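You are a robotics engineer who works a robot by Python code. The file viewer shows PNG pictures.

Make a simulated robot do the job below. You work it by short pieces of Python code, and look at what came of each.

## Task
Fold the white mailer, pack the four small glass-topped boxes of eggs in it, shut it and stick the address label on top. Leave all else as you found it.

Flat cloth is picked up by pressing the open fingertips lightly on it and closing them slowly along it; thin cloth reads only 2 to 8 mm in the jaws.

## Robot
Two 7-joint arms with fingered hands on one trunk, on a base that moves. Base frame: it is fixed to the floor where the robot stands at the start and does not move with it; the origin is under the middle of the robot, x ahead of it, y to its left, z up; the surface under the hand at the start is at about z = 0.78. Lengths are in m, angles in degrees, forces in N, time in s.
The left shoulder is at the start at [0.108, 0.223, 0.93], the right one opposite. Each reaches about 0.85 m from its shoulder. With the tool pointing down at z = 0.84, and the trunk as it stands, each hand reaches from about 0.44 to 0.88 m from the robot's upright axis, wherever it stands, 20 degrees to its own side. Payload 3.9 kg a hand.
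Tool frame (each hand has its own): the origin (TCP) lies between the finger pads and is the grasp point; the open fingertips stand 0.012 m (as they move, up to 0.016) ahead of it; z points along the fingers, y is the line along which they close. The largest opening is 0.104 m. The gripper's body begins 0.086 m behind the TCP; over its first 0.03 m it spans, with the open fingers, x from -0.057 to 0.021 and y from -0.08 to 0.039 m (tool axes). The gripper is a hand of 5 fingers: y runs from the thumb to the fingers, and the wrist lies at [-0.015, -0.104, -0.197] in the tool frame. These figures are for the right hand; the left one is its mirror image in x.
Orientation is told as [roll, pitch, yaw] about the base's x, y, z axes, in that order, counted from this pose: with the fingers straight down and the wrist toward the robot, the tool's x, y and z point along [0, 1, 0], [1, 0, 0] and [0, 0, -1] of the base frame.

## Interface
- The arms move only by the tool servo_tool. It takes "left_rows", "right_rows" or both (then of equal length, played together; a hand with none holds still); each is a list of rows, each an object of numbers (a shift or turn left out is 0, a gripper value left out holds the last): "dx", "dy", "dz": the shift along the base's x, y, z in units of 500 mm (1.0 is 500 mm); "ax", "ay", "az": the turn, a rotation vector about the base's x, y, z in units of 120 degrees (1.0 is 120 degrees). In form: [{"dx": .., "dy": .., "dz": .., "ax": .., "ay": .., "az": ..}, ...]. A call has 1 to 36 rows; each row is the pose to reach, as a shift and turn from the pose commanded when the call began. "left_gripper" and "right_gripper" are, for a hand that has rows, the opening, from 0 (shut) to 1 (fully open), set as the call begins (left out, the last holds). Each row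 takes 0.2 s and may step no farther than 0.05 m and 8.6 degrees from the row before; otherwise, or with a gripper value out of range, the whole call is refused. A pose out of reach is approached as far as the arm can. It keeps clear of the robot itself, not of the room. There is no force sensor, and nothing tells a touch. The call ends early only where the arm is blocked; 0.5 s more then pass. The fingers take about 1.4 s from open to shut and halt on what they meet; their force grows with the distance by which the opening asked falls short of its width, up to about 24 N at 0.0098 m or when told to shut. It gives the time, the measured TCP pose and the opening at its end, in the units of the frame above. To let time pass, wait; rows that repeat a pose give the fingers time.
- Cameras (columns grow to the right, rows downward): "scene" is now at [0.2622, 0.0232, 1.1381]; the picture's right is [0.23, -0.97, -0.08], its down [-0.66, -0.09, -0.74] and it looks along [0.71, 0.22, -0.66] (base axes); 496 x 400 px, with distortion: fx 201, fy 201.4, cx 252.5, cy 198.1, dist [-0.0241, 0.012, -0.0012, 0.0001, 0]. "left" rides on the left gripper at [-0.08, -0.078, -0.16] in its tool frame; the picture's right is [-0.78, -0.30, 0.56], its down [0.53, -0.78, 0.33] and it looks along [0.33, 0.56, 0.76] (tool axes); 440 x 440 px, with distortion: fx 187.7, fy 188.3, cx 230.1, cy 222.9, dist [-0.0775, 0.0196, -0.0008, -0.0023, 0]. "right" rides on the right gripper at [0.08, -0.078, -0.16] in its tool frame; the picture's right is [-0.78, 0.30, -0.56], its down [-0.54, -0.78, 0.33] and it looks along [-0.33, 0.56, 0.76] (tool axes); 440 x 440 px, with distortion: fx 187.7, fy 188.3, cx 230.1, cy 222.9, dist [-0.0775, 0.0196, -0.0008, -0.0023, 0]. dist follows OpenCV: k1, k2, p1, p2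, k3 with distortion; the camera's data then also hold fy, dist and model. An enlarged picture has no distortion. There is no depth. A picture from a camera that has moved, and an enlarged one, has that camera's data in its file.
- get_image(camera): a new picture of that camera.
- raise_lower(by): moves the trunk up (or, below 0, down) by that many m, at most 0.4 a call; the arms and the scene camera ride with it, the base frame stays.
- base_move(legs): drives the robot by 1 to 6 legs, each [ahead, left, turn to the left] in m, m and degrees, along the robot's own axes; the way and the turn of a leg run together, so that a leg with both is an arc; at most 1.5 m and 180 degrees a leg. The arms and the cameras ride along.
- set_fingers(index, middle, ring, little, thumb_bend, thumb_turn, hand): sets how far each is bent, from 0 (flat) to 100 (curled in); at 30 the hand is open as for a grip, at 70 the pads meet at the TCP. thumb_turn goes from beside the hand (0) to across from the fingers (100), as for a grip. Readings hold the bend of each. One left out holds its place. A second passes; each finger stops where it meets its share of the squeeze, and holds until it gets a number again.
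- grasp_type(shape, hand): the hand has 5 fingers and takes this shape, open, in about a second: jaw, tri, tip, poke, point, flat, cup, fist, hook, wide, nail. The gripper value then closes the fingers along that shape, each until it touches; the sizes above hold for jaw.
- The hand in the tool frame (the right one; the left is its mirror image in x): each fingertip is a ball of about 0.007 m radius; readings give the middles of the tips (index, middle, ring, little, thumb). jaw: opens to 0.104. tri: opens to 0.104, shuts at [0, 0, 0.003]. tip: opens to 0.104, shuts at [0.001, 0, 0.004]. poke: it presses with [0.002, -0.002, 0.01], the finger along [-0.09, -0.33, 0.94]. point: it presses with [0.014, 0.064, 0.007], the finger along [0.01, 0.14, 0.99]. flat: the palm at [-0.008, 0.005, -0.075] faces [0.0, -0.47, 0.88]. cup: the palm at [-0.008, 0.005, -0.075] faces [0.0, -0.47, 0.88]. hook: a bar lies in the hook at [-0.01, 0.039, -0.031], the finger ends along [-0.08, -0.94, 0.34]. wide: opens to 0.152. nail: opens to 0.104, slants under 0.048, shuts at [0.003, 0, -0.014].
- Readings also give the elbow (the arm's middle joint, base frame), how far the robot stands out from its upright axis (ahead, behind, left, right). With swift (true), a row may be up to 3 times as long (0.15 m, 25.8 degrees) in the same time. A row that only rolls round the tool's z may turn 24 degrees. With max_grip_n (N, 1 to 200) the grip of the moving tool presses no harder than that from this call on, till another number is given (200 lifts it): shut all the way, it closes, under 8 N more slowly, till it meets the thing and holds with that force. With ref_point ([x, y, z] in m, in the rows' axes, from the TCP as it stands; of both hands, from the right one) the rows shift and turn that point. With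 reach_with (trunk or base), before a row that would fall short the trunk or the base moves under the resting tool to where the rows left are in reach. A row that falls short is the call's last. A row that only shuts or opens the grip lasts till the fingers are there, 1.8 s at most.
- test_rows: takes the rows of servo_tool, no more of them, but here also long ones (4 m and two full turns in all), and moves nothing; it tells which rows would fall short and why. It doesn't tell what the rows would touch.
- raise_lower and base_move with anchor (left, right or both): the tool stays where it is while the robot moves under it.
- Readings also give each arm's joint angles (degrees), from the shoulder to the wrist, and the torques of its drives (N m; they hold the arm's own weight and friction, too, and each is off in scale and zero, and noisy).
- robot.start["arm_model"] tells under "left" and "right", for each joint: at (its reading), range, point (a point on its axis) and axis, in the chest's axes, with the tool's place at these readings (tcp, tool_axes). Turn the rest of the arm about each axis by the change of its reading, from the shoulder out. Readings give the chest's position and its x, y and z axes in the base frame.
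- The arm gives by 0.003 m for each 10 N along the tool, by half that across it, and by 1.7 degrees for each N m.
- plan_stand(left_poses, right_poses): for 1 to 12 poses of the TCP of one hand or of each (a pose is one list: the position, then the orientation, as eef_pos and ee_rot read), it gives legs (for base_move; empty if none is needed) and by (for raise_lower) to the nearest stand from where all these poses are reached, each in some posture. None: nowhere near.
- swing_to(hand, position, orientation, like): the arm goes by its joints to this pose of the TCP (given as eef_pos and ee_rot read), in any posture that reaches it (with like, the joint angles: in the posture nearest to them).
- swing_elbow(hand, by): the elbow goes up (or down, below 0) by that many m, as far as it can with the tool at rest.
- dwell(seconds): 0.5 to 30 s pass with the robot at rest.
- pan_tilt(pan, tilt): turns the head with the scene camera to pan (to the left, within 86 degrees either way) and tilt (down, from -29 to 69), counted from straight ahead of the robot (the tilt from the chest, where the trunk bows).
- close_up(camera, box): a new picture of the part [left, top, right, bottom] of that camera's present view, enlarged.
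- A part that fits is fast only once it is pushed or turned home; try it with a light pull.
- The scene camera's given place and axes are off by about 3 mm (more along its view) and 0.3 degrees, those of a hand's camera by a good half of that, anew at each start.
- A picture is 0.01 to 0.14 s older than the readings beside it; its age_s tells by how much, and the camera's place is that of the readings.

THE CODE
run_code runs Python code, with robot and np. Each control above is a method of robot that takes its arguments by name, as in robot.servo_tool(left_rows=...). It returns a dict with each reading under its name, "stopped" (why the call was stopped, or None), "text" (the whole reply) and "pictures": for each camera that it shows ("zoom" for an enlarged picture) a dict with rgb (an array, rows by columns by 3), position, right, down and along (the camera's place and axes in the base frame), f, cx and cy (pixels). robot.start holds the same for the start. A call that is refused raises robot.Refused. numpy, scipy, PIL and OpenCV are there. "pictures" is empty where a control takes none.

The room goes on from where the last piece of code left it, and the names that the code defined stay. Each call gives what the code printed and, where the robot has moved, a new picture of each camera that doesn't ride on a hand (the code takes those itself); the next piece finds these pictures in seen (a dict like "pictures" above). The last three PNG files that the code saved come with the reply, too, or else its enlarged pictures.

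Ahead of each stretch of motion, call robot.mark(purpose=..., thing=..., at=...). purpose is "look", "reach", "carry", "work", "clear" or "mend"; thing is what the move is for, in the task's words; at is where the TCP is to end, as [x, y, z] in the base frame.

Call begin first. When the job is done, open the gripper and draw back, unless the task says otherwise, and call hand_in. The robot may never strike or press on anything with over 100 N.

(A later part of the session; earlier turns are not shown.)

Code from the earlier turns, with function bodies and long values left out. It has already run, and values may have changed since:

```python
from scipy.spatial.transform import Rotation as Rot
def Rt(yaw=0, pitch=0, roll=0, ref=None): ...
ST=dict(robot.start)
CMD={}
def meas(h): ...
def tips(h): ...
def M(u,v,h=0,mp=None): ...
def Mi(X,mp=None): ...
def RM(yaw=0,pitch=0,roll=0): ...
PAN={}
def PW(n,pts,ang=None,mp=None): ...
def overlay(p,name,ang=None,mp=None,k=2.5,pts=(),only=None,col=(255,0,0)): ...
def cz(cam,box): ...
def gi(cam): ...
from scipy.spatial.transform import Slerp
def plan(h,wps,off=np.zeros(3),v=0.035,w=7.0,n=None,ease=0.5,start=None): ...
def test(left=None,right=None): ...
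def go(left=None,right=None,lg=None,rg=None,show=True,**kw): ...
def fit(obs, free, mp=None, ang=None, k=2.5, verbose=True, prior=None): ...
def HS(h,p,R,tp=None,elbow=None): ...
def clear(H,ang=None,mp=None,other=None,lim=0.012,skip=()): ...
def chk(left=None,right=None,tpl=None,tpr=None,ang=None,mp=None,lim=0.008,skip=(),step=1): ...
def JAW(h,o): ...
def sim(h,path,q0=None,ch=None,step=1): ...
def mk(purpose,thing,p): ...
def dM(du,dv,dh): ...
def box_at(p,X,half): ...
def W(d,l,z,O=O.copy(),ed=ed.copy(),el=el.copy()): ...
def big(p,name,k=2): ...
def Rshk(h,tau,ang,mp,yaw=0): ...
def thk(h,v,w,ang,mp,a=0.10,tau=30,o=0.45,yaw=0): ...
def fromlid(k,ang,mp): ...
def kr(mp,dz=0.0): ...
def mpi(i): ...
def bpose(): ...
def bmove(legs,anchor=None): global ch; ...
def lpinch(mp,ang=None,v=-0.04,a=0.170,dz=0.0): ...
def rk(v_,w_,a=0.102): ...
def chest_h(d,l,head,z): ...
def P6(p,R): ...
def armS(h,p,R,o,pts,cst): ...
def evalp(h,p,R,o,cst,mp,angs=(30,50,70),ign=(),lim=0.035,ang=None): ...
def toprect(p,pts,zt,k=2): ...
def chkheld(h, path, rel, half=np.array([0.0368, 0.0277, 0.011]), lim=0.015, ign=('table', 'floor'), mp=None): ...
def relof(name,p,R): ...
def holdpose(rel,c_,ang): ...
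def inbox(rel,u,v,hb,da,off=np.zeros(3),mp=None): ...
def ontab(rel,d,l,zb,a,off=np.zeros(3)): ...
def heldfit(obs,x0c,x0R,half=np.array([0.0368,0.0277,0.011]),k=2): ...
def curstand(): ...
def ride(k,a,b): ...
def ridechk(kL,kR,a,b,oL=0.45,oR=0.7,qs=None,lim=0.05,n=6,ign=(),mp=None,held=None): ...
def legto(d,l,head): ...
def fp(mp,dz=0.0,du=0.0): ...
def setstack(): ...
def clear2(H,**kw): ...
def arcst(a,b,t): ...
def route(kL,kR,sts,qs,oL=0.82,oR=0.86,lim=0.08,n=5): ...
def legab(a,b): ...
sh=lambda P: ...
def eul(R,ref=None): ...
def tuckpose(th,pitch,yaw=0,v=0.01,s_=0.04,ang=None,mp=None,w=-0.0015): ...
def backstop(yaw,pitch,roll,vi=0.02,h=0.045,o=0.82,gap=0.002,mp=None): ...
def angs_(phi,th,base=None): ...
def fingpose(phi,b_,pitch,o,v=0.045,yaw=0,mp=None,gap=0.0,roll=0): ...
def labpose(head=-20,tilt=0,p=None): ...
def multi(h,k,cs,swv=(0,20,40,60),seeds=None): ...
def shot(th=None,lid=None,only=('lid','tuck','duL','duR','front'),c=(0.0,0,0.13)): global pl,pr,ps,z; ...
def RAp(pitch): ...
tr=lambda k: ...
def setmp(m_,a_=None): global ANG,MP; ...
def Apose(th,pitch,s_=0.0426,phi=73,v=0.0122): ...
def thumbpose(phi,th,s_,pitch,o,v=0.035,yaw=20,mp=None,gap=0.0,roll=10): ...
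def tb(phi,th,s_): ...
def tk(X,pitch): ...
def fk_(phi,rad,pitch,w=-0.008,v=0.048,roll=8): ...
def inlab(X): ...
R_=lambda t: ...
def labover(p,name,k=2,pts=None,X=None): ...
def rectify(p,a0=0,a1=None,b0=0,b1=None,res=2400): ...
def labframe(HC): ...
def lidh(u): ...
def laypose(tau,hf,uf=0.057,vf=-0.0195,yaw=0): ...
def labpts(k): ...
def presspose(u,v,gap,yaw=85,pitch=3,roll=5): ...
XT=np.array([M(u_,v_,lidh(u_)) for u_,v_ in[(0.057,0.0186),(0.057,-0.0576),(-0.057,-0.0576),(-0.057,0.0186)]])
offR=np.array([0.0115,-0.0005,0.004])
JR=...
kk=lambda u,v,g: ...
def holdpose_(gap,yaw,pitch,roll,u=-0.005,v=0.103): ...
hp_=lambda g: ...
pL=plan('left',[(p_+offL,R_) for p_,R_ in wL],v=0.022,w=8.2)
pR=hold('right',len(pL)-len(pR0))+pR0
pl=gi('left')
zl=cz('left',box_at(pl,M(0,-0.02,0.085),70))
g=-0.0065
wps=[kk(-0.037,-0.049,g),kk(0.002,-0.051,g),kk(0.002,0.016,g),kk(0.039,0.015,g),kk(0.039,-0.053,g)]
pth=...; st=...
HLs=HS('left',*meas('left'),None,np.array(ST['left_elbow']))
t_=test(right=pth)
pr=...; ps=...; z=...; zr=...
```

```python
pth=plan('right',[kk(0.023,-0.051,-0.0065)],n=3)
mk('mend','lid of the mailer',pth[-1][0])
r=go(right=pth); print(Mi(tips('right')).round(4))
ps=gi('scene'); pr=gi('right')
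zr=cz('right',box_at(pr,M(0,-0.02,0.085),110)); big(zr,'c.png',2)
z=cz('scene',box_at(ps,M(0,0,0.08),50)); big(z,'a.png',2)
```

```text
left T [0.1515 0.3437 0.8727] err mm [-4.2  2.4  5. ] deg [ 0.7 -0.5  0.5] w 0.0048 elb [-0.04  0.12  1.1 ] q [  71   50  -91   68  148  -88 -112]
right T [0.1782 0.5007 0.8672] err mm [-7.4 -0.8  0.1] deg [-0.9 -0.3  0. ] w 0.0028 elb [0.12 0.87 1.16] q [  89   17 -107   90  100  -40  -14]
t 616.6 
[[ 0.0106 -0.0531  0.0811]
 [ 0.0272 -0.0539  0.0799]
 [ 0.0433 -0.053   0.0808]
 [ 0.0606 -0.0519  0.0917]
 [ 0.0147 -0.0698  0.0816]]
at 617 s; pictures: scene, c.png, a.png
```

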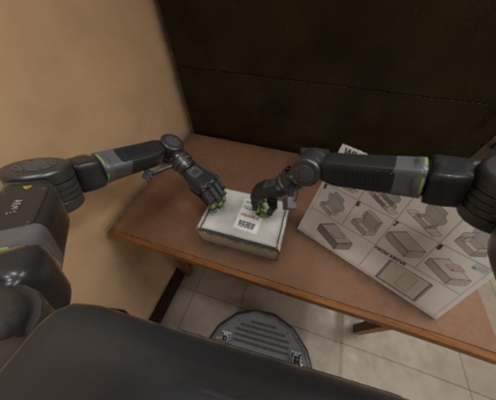

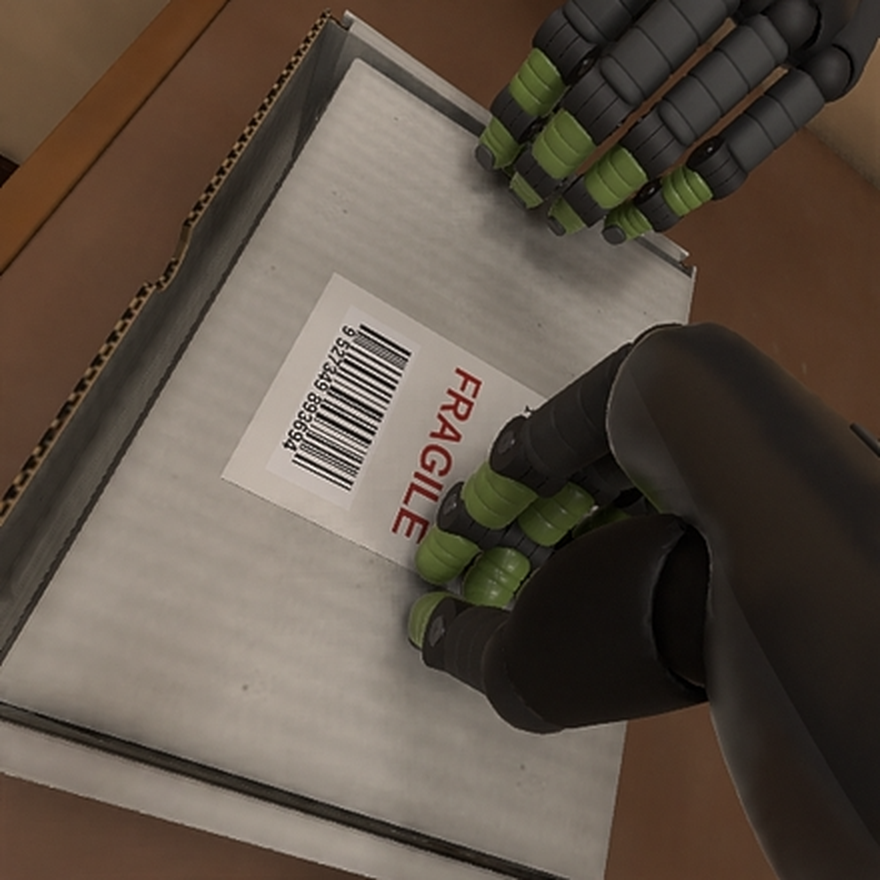

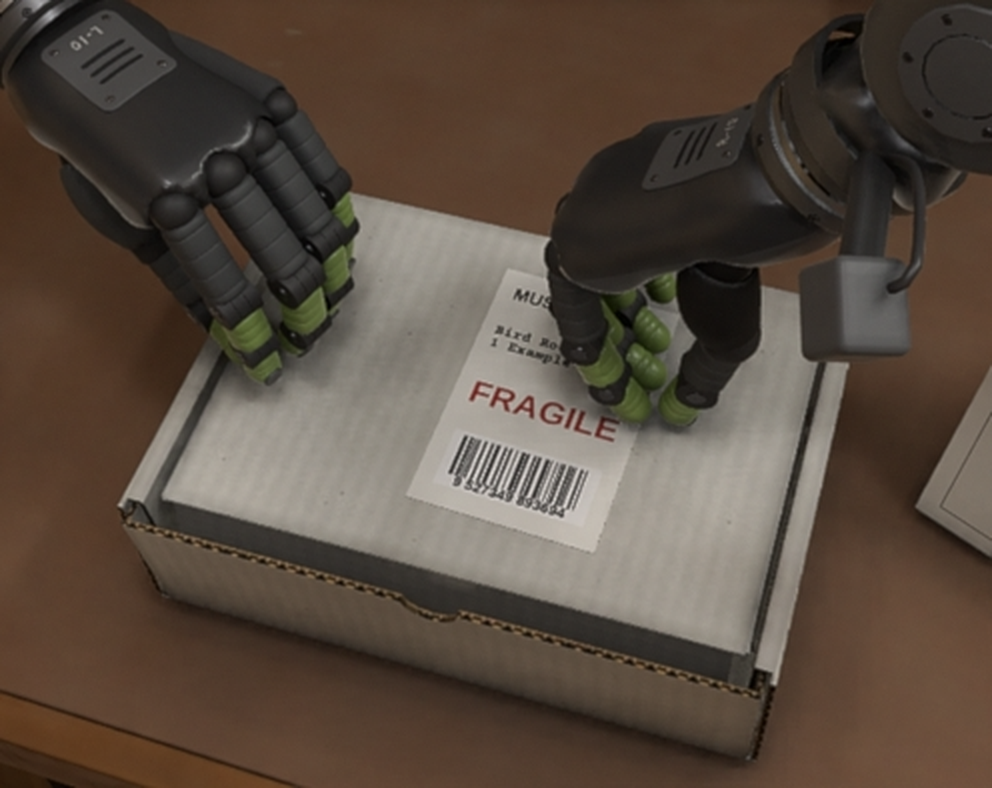

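```python
pl=gi('left'); big(pl,'b.png',2)
zr2=cz('right',box_at(pr,M(0.08,0.115,0.075),25)); big(zr2,'c.png',2)
obs=[(z,'front',(-0.1561,0.1236),(122,518),2),(z,'front',(-0.1561,-0.1236),(766,694),2),(z,'front',(-0.0815,-0.1236),(752,757),2),(z,'front',(-0.0815,0.1236),(160,594),2),(z,'lid',(0.3158,0.1155),(162,497),2),(z,'lid',(0.3158,-0.1155),(748,653),2),
(zr,'lid',(0.3158,0.1155),(358,60),2),(zr,'lid',(0.1565,0.1155),(695,272),2),(zr,'front',(-0.1561,0.1236),(329,12),2),(zr,'outL',(-0.0828,0.2005),(348,11),2),(z,'outR',(-0.0828,-0.2005),(779,684),2)]
m2,a2=fit(obs,['x','y','a','lid','back','front'],k=2); print(Mi(PW('lid',[(0.1565,0,0),(0.3158,0,0)],a2,m2),m2).round(4))
overlay(z,'a.png',a2,m2,k=2,only=['lid','front','outR','outL'])
print(PAN['beL']['poly'])
```

```text
{'x': 541.0, 'y': 143.2, 'a': -15.5, 'lid': 96.9, 'back': 85.2, 'front': 85.7} res [-0.1  0.6 -0.6 -0.6 -1.  -0.5  4.3  0.3  0.2 -0.   1.1  0.1 -0.3 -0.1 -1.5  1.8  1.3 -2.1 -1.6  0.1 -3.1 -0.9] centreT [0.1601 0.4418 0.7836] rel 1.2
[[ 0.0877  0.      0.0747]
 [-0.0715 -0.      0.0687]]
[[0.0845 0.1236 0.    ]
 [0.0845 0.196  0.    ]
 [0.088  0.2    0.    ]
 [0.1383 0.2    0.    ]
 [0.151  0.175  0.    ]
 [0.1545 0.1236 0.    ]]
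at 617 s; pictures: b.png, c.png, a.png
```

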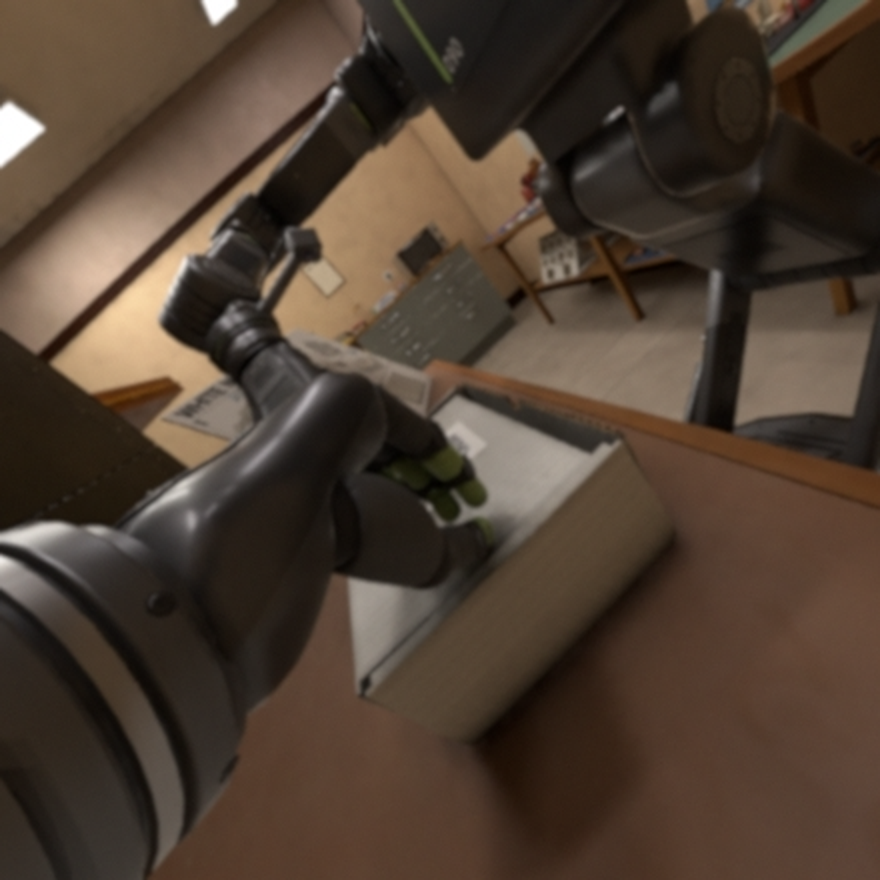

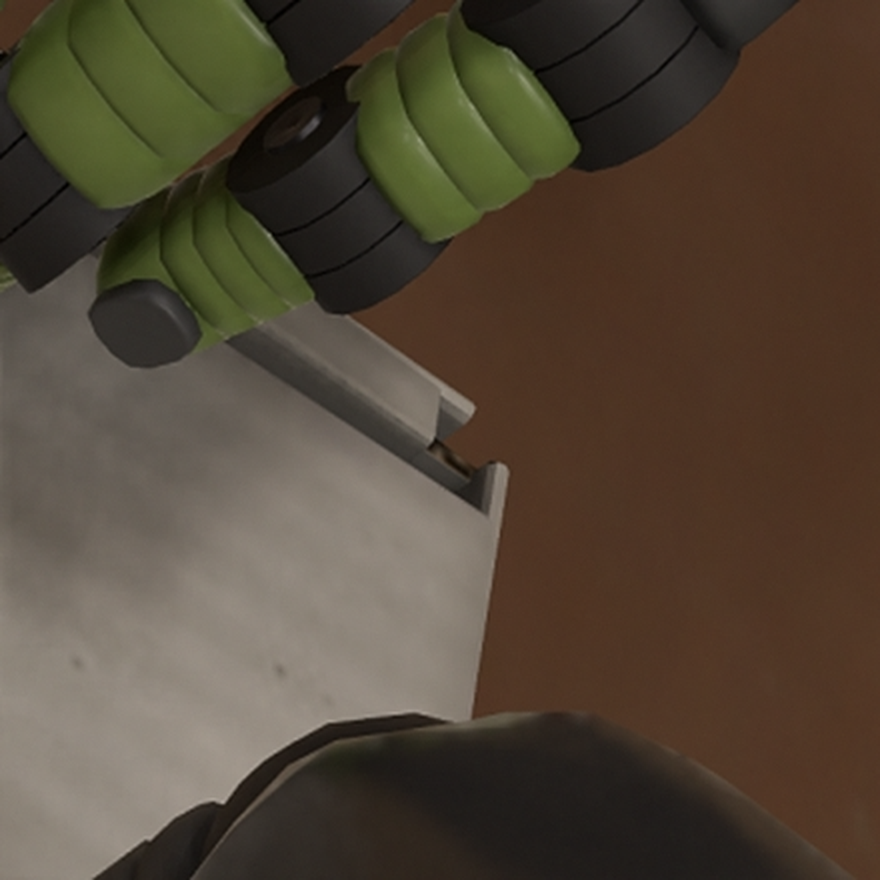

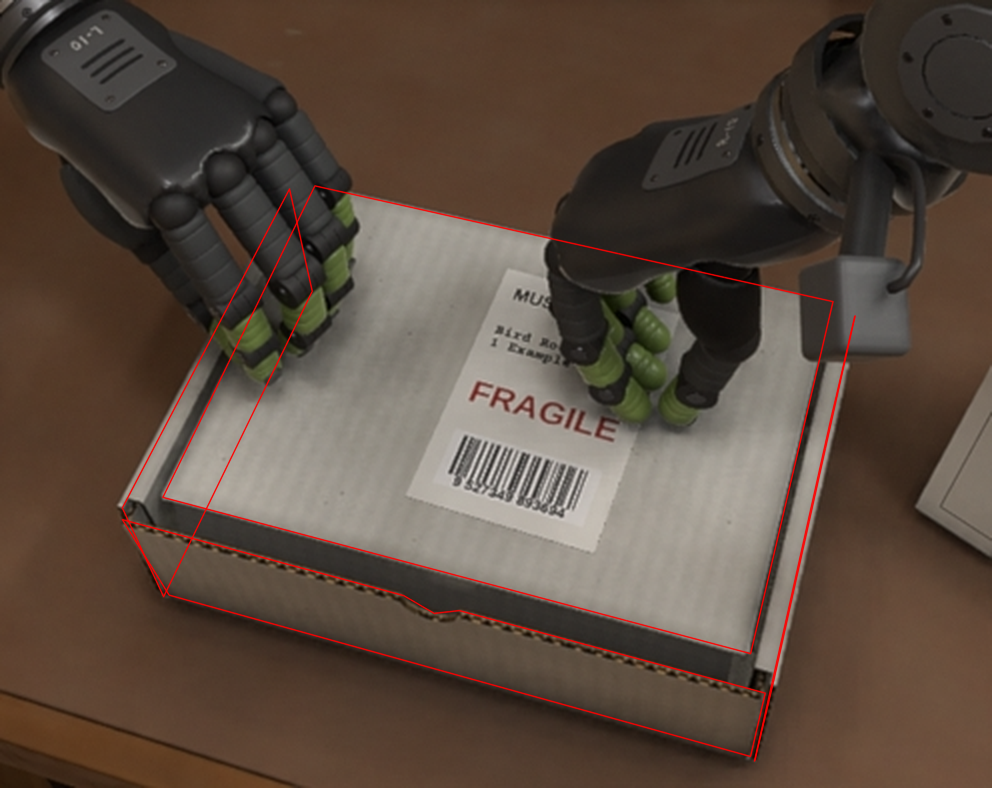

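```python
setmp(m2,a2)
k=CMD['left']; pL=plan('left',[(k[0]+dM(0,0.005,0.055),k[1])],v=0.02)
mk('clear','mailer',pL[-1][0])
r=go(left=pL); print(Mi(tips('right')).round(4))
ps=gi('scene'); pr=gi('right')
zr=cz('right',box_at(pr,M(0,-0.02,0.085),110)); big(zr,'c.png',2)
z=cz('scene',box_at(ps,M(0,0,0.08),50)); overlay(z,'a.png',k=2,only=['lid','front'])
```

```text
left T [0.151  0.3386 0.923 ] err mm [-4.7  2.6  0.3] deg [ 0.8 -0.6  0.2] w 0.0049 elb [-0.05  0.11  1.12] q [  73   53  -85   73  147  -91 -105]
right T [0.1769 0.5008 0.8679] err mm [-8.7 -0.5  0.8] deg [-1.1 -0.2  0.1] w 0.003 elb [0.12 0.87 1.16] q [  89   17 -107   90  100  -40  -14]
t 617.9 
[[ 0.0096 -0.0512  0.0806]
 [ 0.027  -0.0536  0.08  ]
 [ 0.0434 -0.0522  0.0813]
 [ 0.0602 -0.0517  0.0924]
 [ 0.0143 -0.0697  0.0823]]
at 618 s; pictures: scene, c.png, a.png
```

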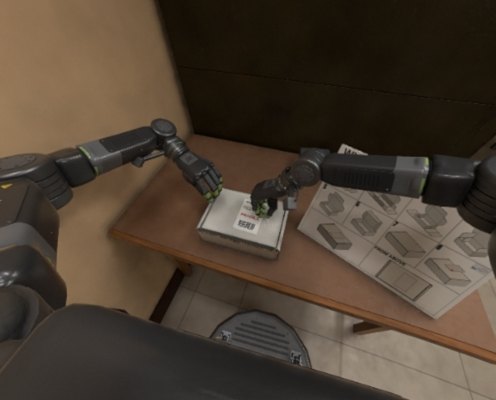

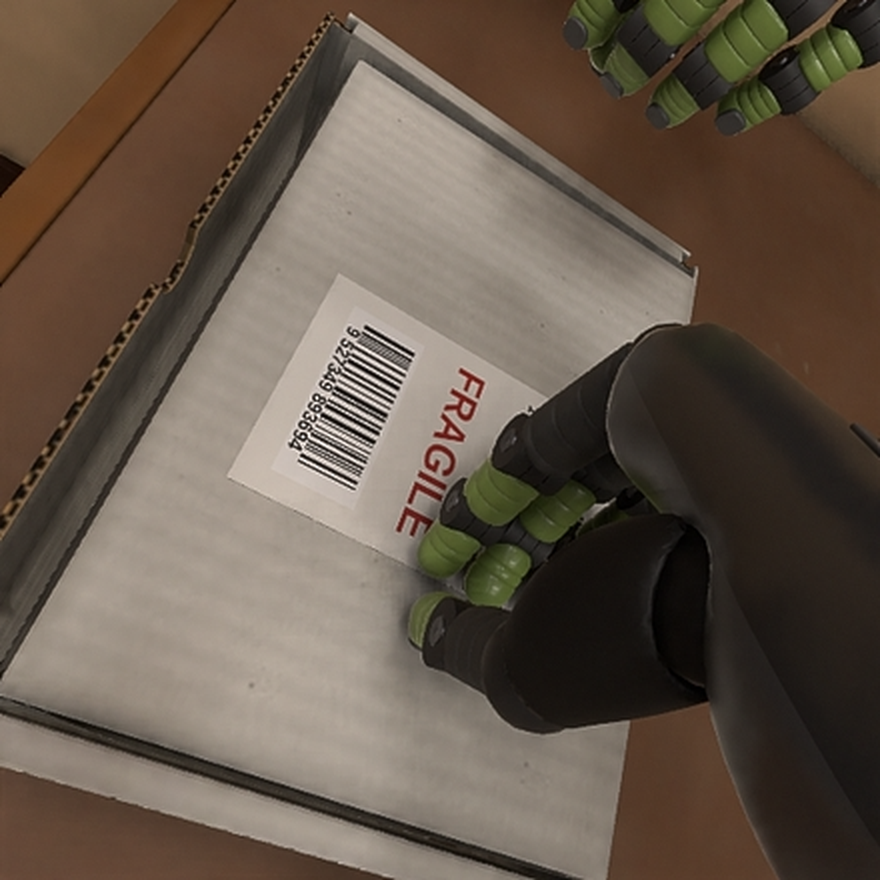

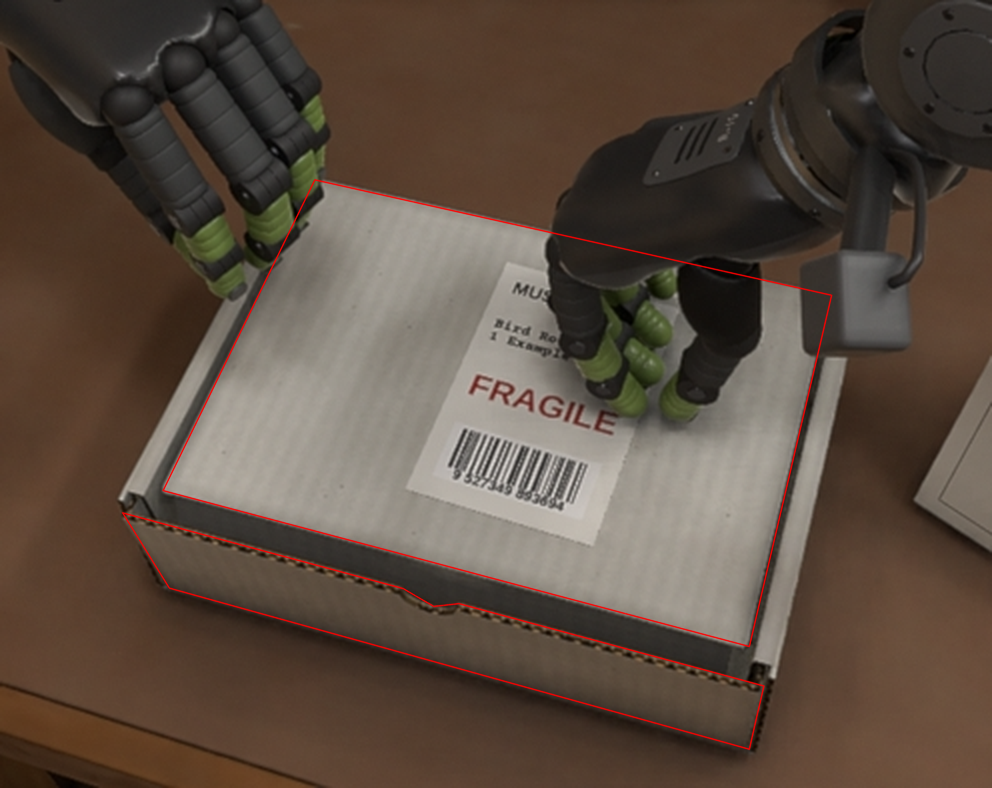

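```python
k=CMD['right']; pR=plan('right',[(k[0]+dM(0.005,0,0.04),k[1])],v=0.016)
mk('clear','address label',pR[-1][0])
r=go(right=pR)
ps=gi('scene'); pr=gi('right'); pl=gi('left')
zr=cz('right',box_at(pr,M(0,-0.02,0.085),110)); big(zr,'c.png',2)
z=cz('scene',box_at(ps,M(0,0,0.08),50)); overlay(z,'a.png',k=2,only=['lid','front']); big(pl,'b.png',2)
```

```text
left T [0.1503 0.337  0.9221] err mm [-4.9  4.4 -0.6] deg [ 0.7 -0.4  0.3] w 0.0049 elb [-0.05  0.11  1.11] q [  73   53  -85   74  147  -91 -104]
right T [0.1792 0.5007 0.9018] err mm [-11.2   0.2  -5.3] deg [-1.2  0.3  0.2] w 0.0034 elb [0.12 0.87 1.18] q [  93   18 -106   92  104  -43  -14]
t 619.3
at 619 s; pictures: scene, c.png, a.png, b.png
```

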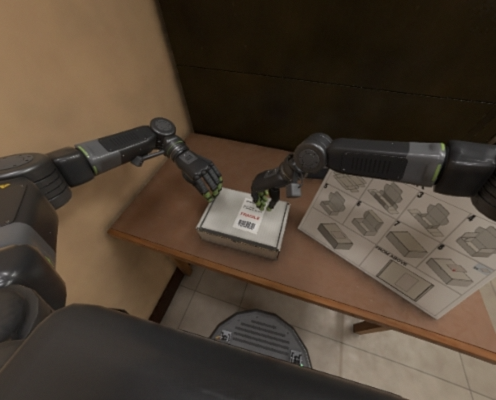

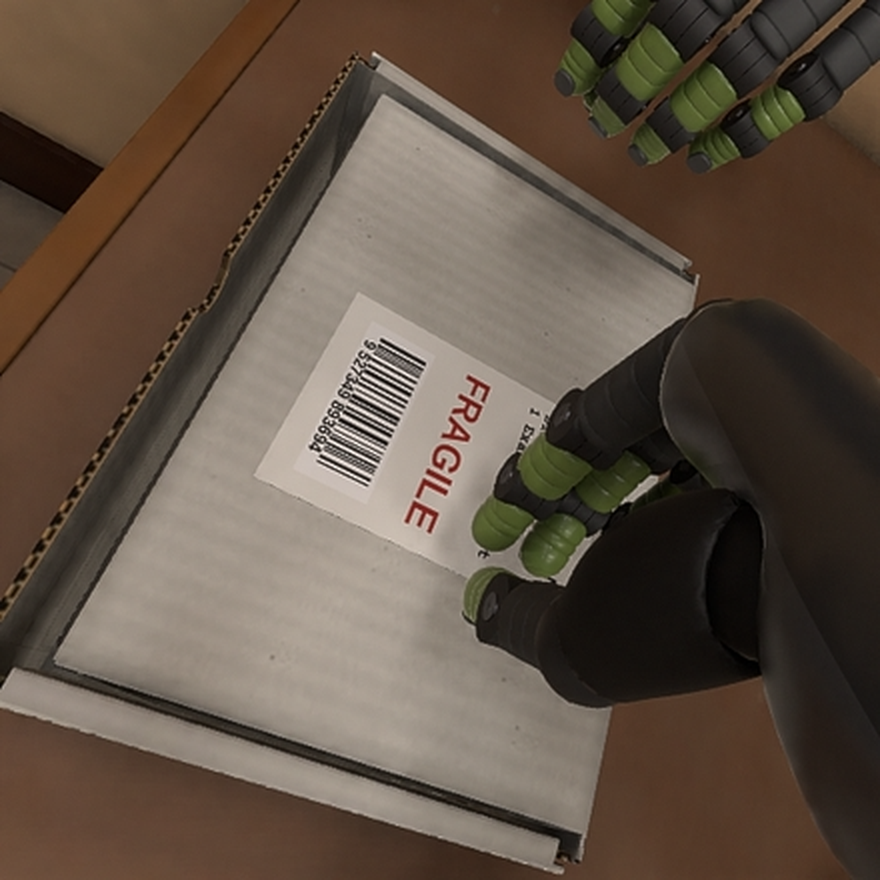

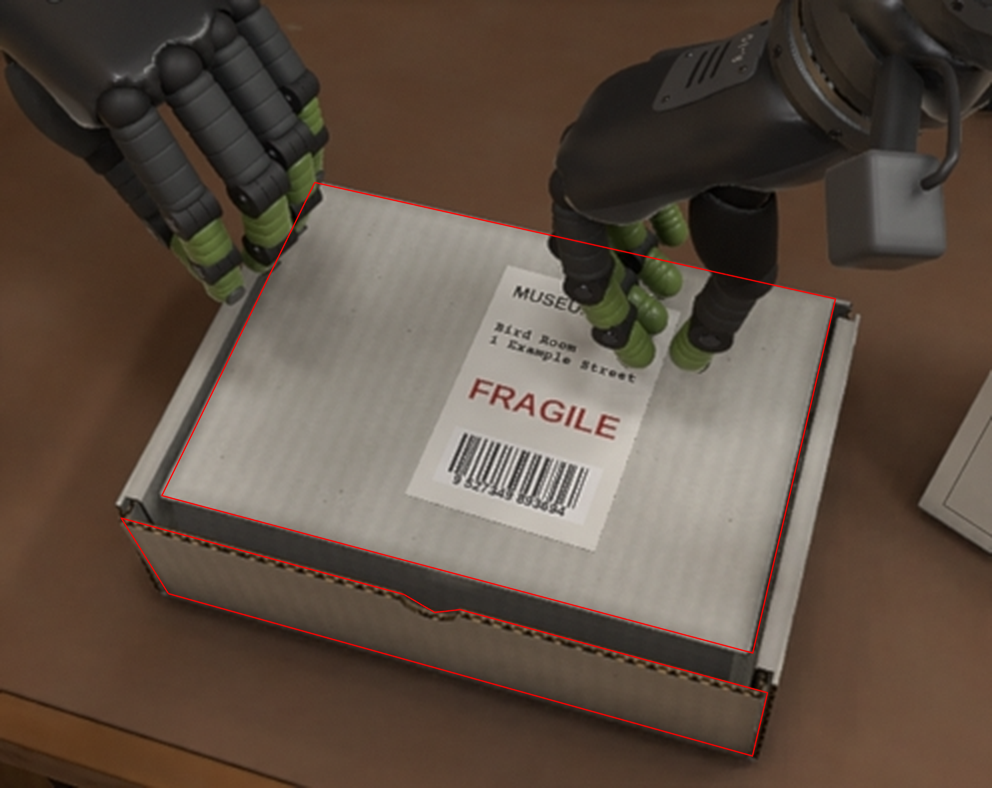

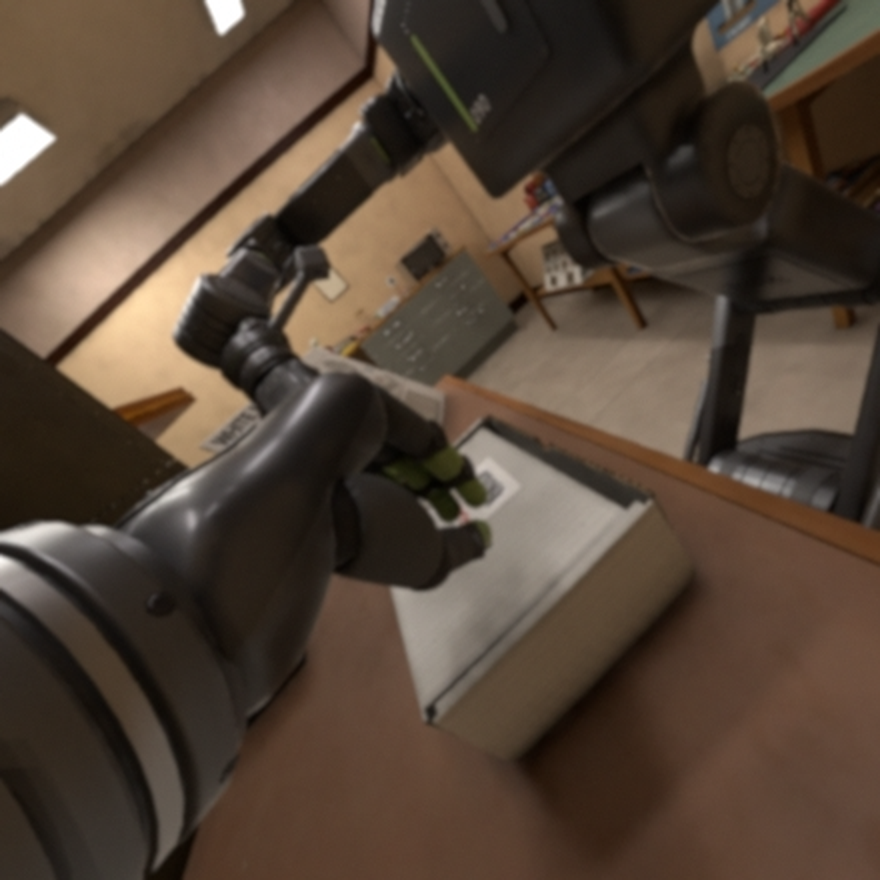

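```python
offL=CMD['left'][0]-meas('left')[0]; offR=np.array([0.012,0.0,0.005])
RB=RM(-90,-15,-14); JL=JAW('left',0.05)
def lb(gap,h=0.064,v=0.03): return M(0.0815+h*np.tan(np.radians(4.8))+0.0015+0.007+gap,v,h)-RB@JL[0]+offL,RB
RF=RM(28,-30,12); JF=JAW('right',0.6)
def rf(gap,h=0.052,v=0.025): return M(-0.0815-h*np.tan(np.radians(4.3))-0.0015-0.007-gap,v,h)-RF@JF[4]+offR,RF
kL=CMD['left']; kR=CMD['right']
pL=plan('left',[(lb(0.0,0.125,0.06)[0],Slerp([0,1],Rot.from_matrix([kL[1],RB]))(0.8).as_matrix()),lb(0.016,0.10,0.04),lb(0.012),lb(0.004)],v=0.022)
pR=plan('right',[(rf(0.0,0.115,-0.0)[0],Slerp([0,1],Rot.from_matrix([kR[1],RF]))(0.8).as_matrix()),rf(0.014,0.09),rf(0.012),rf(0.001)],v=0.024,w=7)
n_=max(len(pL),len(pR)); print(len(pL),len(pR))
chk(left=[(p_-offL,R_) for p_,R_ in pL],right=[(p_-offR,R_) for p_,R_ in pR],tpl=JL,tpr=JF,lim=0.012)
t_=test(left=pL+[pL[-1]]*(n_-len(pL))+[lb(-0.012)],right=pR)
```

```text
11 13
9 {'L': {'back:index': 11, 'back:indexT': 11}}
10 {'L': {'back:index': 3, 'back:indexT': 2, 'back:thumb': 9, 'back:thumbT': 8, 'lid:index': 6, 'lid:indexT': 9}, 'R': {'front:thumbT': 11}}
11 {'L': {'back:index': 3, 'back:indexT': 2, 'back:thumb': 9, 'back:thumbT': 8, 'lid:index': 6, 'lid:indexT': 9}, 'R': {'front:thumbT': 9, 'lid:indexT': 12, 'lid:middleT': 8, 'lid:ringT': 9}}
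12 {'L': {'back:index': 3, 'back:indexT': 2, 'back:thumb': 9, 'back:thumbT': 8, 'lid:index': 6, 'lid:indexT': 9}, 'R': {'front:thumb': 3, 'front:thumbT': -2, 'lid:indexT': 11, 'lid:middleT': 8, 'lid:ringT': 8, 'tuck:thumbT': 11}}
end q {'left': array([ 75.,  29., -91.,  44., 141., -80., -88.]), 'right': array([ 50.,  10., -97., 113., -19., -72.,  89.])}
every row is in reach
left fingertips at the last pose, as now bent (base frame): [[0.629, 0.15, 0.847], [0.645, 0.144, 0.843], [0.661, 0.139, 0.843], [0.678, 0.135, 0.852], [0.64, 0.166, 0.842]]
right fingertips at the last pose, as now bent (base frame): [[0.497, 0.207, 0.859], [0.502, 0.192, 0.856], [0.506, 0.174, 0.856], [0.507, 0.157, 0.865], [0.482, 0.198, 0.849]]
at 619 s; pictures: scene
```

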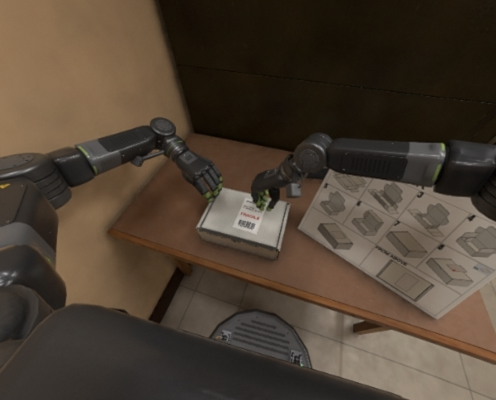

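```python
pL2=plan('left',[(lb(0.0,0.125,0.06)[0],Slerp([0,1],Rot.from_matrix([kL[1],RB]))(0.8).as_matrix()),lb(0.016,0.10,0.04),lb(0.012),lb(0.004)],n=len(pR))+[lb(-0.001),lb(-0.006),lb(-0.010),lb(-0.012)]
mk('mend','back wall of the mailer',pL2[-1][0])
r=go(left=pL2,right=pR,rg=0.6); print(Mi(tips('left')).round(4)[[0,4]],Mi(tips('right')).round(4)[[1,4]])
ps=gi('scene'); pr=gi('right'); pl=gi('left')
zr=cz('right',box_at(pr,M(-0.02,0.03,0.075),120)); overlay(zr,'c.png',k=2,only=['lid','front'])
z=cz('scene',box_at(ps,M(0,0,0.08),50)); overlay(z,'a.png',k=2,only=['lid','front']); overlay(pl,'b.png',k=2,only=['lid','outL'])
```

```text
left T [0.2517 0.398  0.8479] err mm [-2.1  5.7 -0.2] deg [ 0.7 -0.4  0.6] w 0.0047 elb [0.02 0.19 1.1 ] q [ 74  34 -90  54 139 -76 -84]
right T [0.0934 0.4025 0.8576] err mm [-11.6   1.   -5.1] deg [-0.4  1.2  0.6] w 0.0652 elb [0.07 0.82 1.  ] q [  57    8 -103  113  -15  -74   96]
t 623.3 
[[0.0856 0.0331 0.0648]
 [0.091  0.0507 0.059 ]] [[-0.0294  0.0495  0.0864]
 [-0.0986  0.0256  0.0512]]
at 623 s; pictures: scene, c.png, a.png, b.png
```

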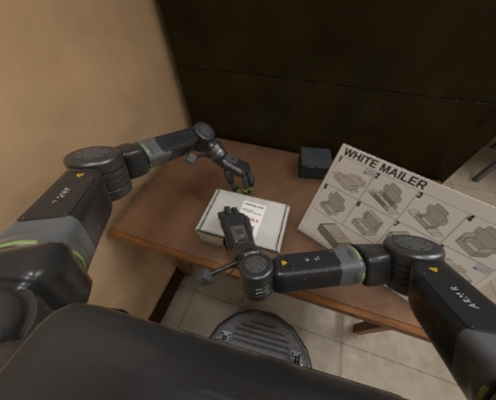

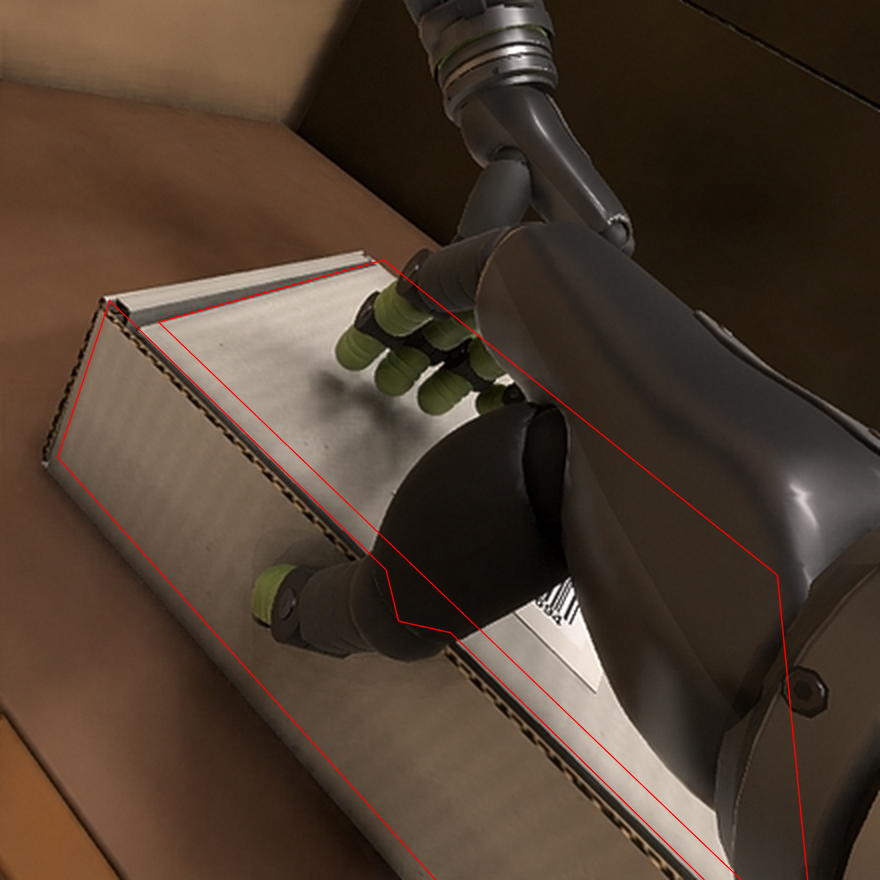

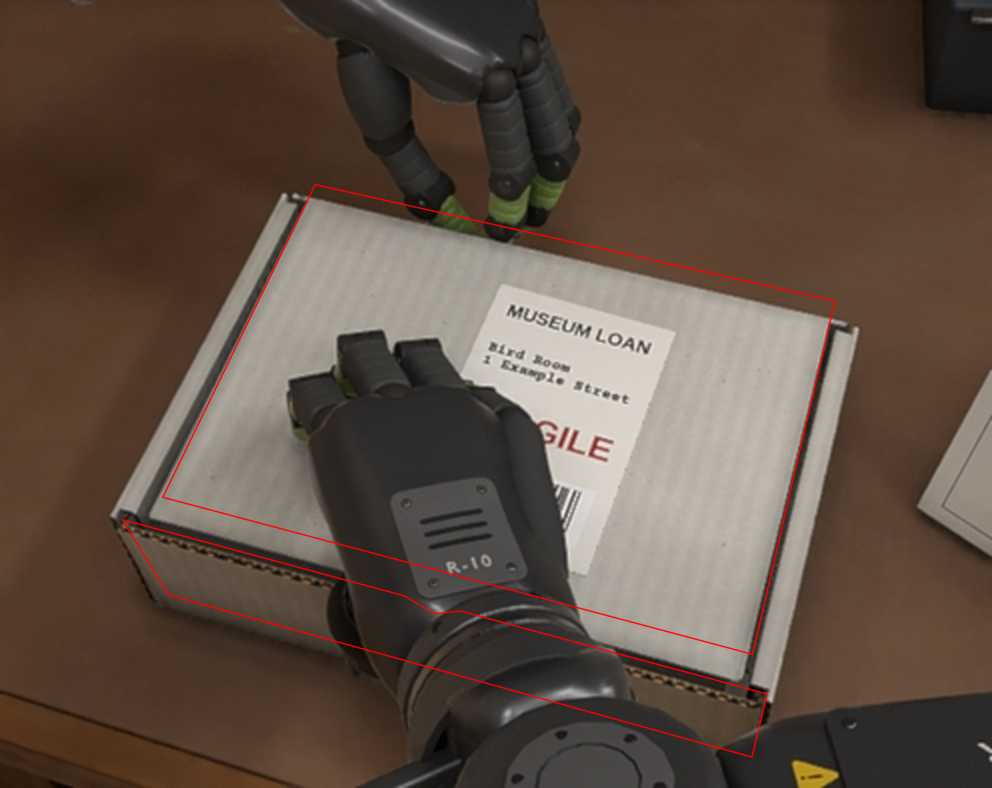

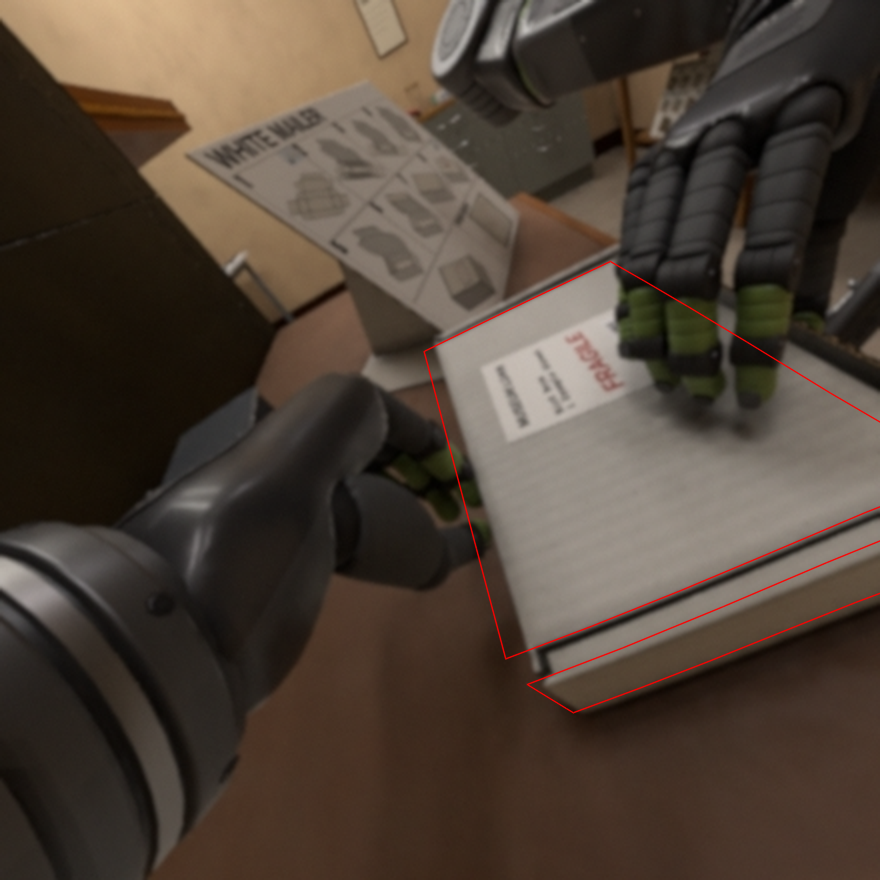

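```python
kL=CMD['left']; kR=CMD['right']
pL=plan('left',[(kL[0]+dM(0.014,0,0.001),kL[1]),(kL[0]+dM(0.028,0.005,0.025),kL[1])],n=4)
pR=plan('right',[(kR[0]+dM(-0.008,0,0.002),kR[1]),(kR[0]+dM(-0.016,-0.004,0.025),kR[1])],n=4)
t_=test(left=pL,right=pR)
if 'every row is in reach' in t_:
    mk('clear','mailer',pL[-1][0])
    r=go(left=pL,right=pR)
    ps=gi('scene'); pr=gi('right'); pl=gi('left')
    zr=cz('right',box_at(pr,M(-0.02,0.03,0.075),120)); big(zr,'c.png',2)
    z=cz('scene',box_at(ps,M(0,0,0.08),50)); big(z,'a.png',2); big(pl,'b.png',2)
```

```text
every row is in reach
left fingertips at the last pose, as now bent (base frame): [[0.658, 0.147, 0.872], [0.673, 0.141, 0.868], [0.689, 0.137, 0.868], [0.706, 0.132, 0.877], [0.668, 0.163, 0.867]]
right fingertips at the last pose, as now bent (base frame): [[0.505, 0.213, 0.898], [0.51, 0.198, 0.895], [0.515, 0.181, 0.896], [0.516, 0.163, 0.904], [0.438, 0.193, 0.859]]
left T [0.279  0.3962 0.8715] err mm [-3.7  2.2 -1.6] deg [ 0.7 -0.1  0.3] w 0.0039 elb [0.04 0.21 1.11] q [ 77  29 -92  43 141 -82 -86]
right T [0.0789 0.4073 0.8827] err mm [-10.4   0.1  -5. ] deg [-0.6  1.   0.2] w 0.0629 elb [0.07 0.82 1.  ] q [  58    8 -101  118  -13  -80   93]
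t 624.5
at 624 s; pictures: scene, c.png, a.png, b.png
```

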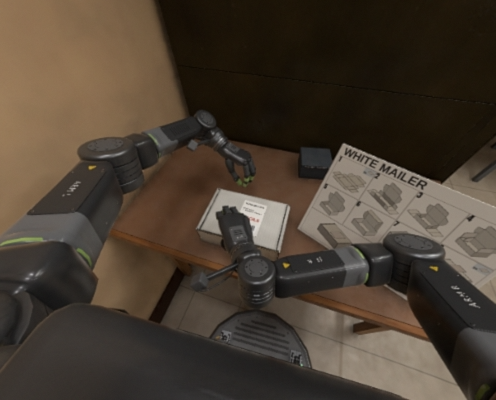

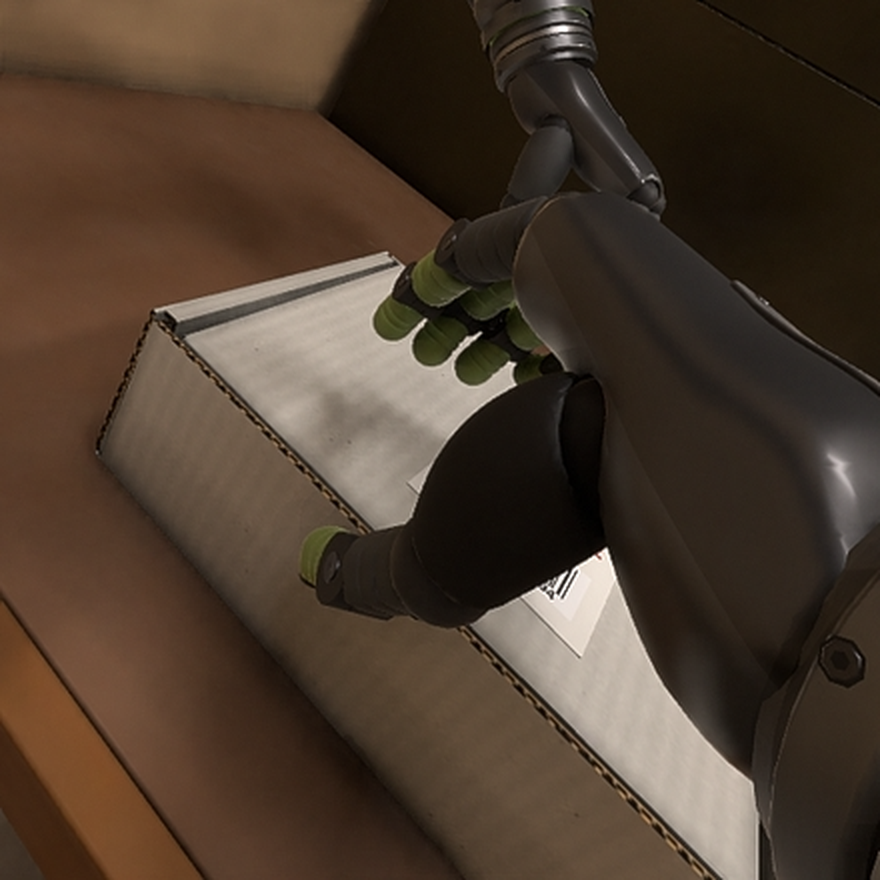

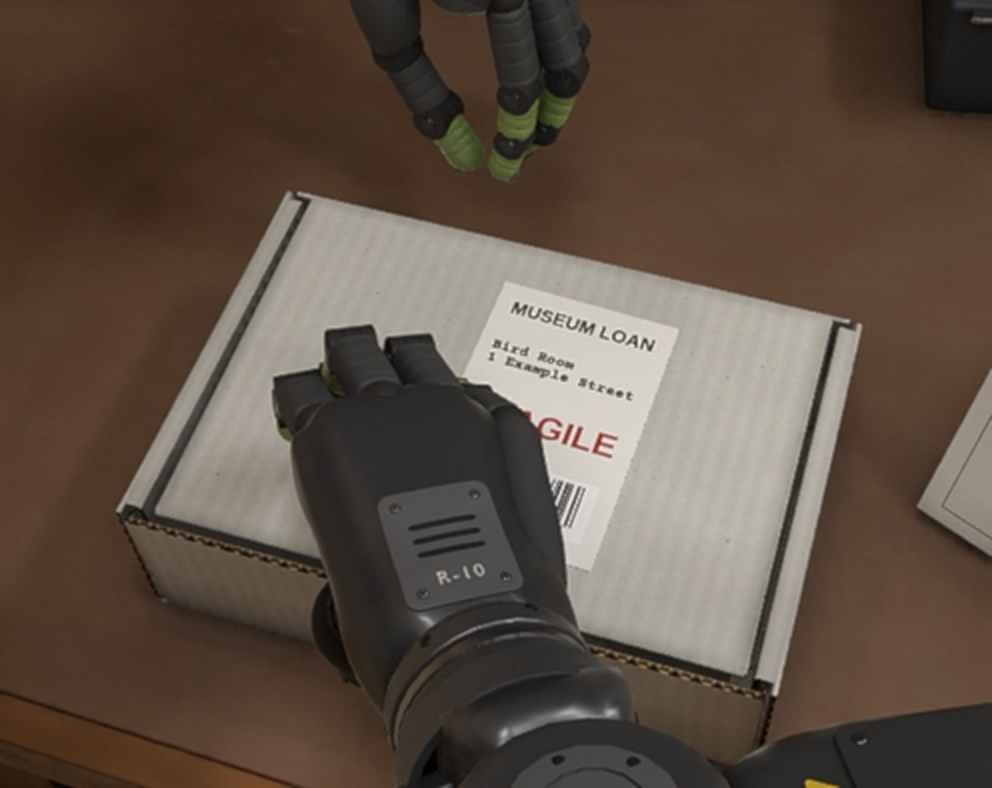

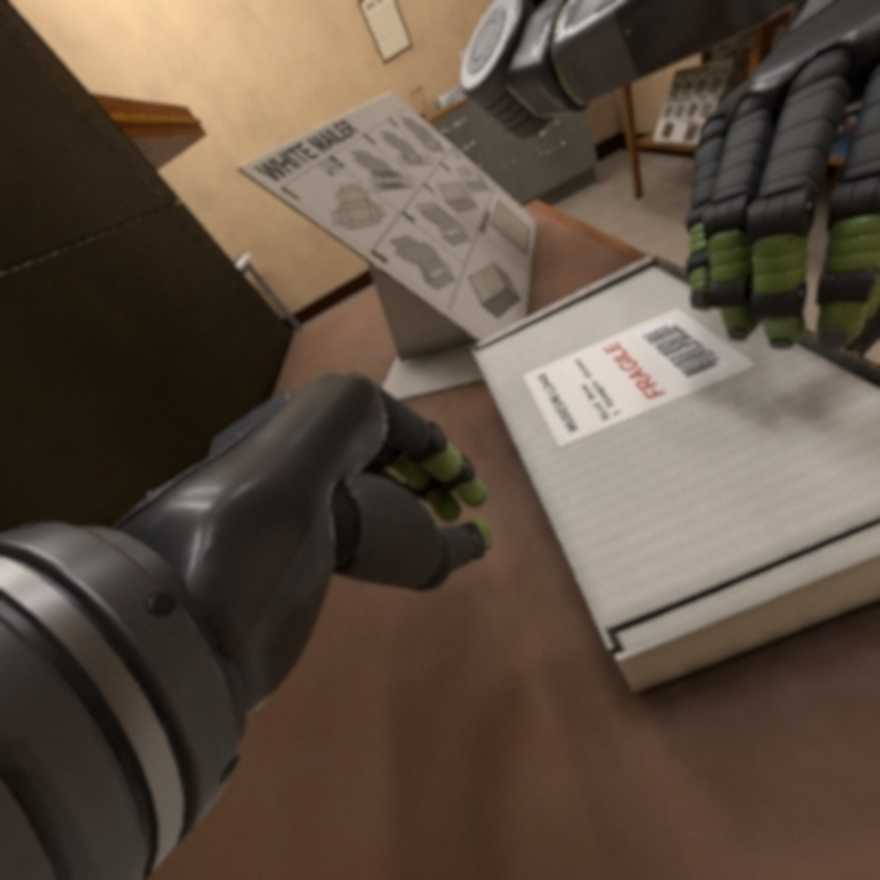

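```python
kL=CMD['left']; kR=CMD['right']
pL=plan('left',[(W(0.285,0.385,0.93),kL[1]),(W(0.27,0.31,1.05),RM(-75,-15,-5))],v=0.03)
pR=plan('right',[(W(0.095,0.43,0.95),RM(35,-25,10)),(W(0.11,0.61,1.05),Rt(75,-20,5))],v=0.035)
chk(left=pL,right=pR,tpl=JAW('left',1.0),tpr=JAW('right',1.0),lim=0.03); sim('left',pL,step=10)
t_=test(left=pL,right=pR)
if 'every row is in reach' in t_:
    mk('clear','mailer',pR[-1][0])
    r=go(left=pL,right=pR,lg=1.0,rg=1.0)
    ps=gi('scene'); pr=gi('right'); pl=gi('left')
    z=cz('scene',box_at(ps,M(0,0,0.06),50)); big(z,'a.png',2)
    zl=cz('left',box_at(pl,M(0,0,0.06),80)); big(zl,'b.png',2)
    zr=cz('right',box_at(pr,M(0,0,0.06),80)); big(zr,'c.png',2)
```

```text
0 {'L': {'back:thumbT': 27, 'lid:thumbT': 29}, 'R': {'front:thumb': 28, 'front:thumbT': 20}}
end q {'left': array([ 94.,  53., -89.,  71., 139., -73., -65.]), 'right': array([ 98.,  58., -94., 130.,  98., -32.,  -0.])}
0 [ 79.  27. -91.  40. 142. -85. -86.] [0.05 0.22 1.11] 
7 [ 94.  53. -89.  71. 139. -73. -65.] [-0.04  0.11  1.19] 
min elbow l 0.105
every row is in reach
left fingertips at the last pose, as now bent (base frame): [[0.673, 0.231, 1.048], [0.69, 0.231, 1.047], [0.706, 0.231, 1.049], [0.722, 0.232, 1.06], [0.679, 0.251, 1.044]]
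right fingertips at the last pose, as now bent (base frame): [[0.448, 0.031, 1.053], [0.462, 0.023, 1.052], [0.477, 0.014, 1.054], [0.49, 0.004, 1.065], [0.415, -0.034, 1.028]]
left T [0.2639 0.3067 1.0506] err mm [-4.8  4.9  0.6] deg [1.  0.6 0.1] w 0.1028 elb [-0.05  0.1   1.19] q [ 94  55 -88  73 138 -74 -64]
right T [0.102  0.6167 1.0457] err mm [-9.5 -4.1 -4.3] deg [-1.   0.5 -0.1] w 0.0971 elb [0.   1.07 1.25] q [ 112   57 -110  132  103  -24   -2]
t 626.8
at 628 s; pictures: scene, a.png, b.png, c.png
```

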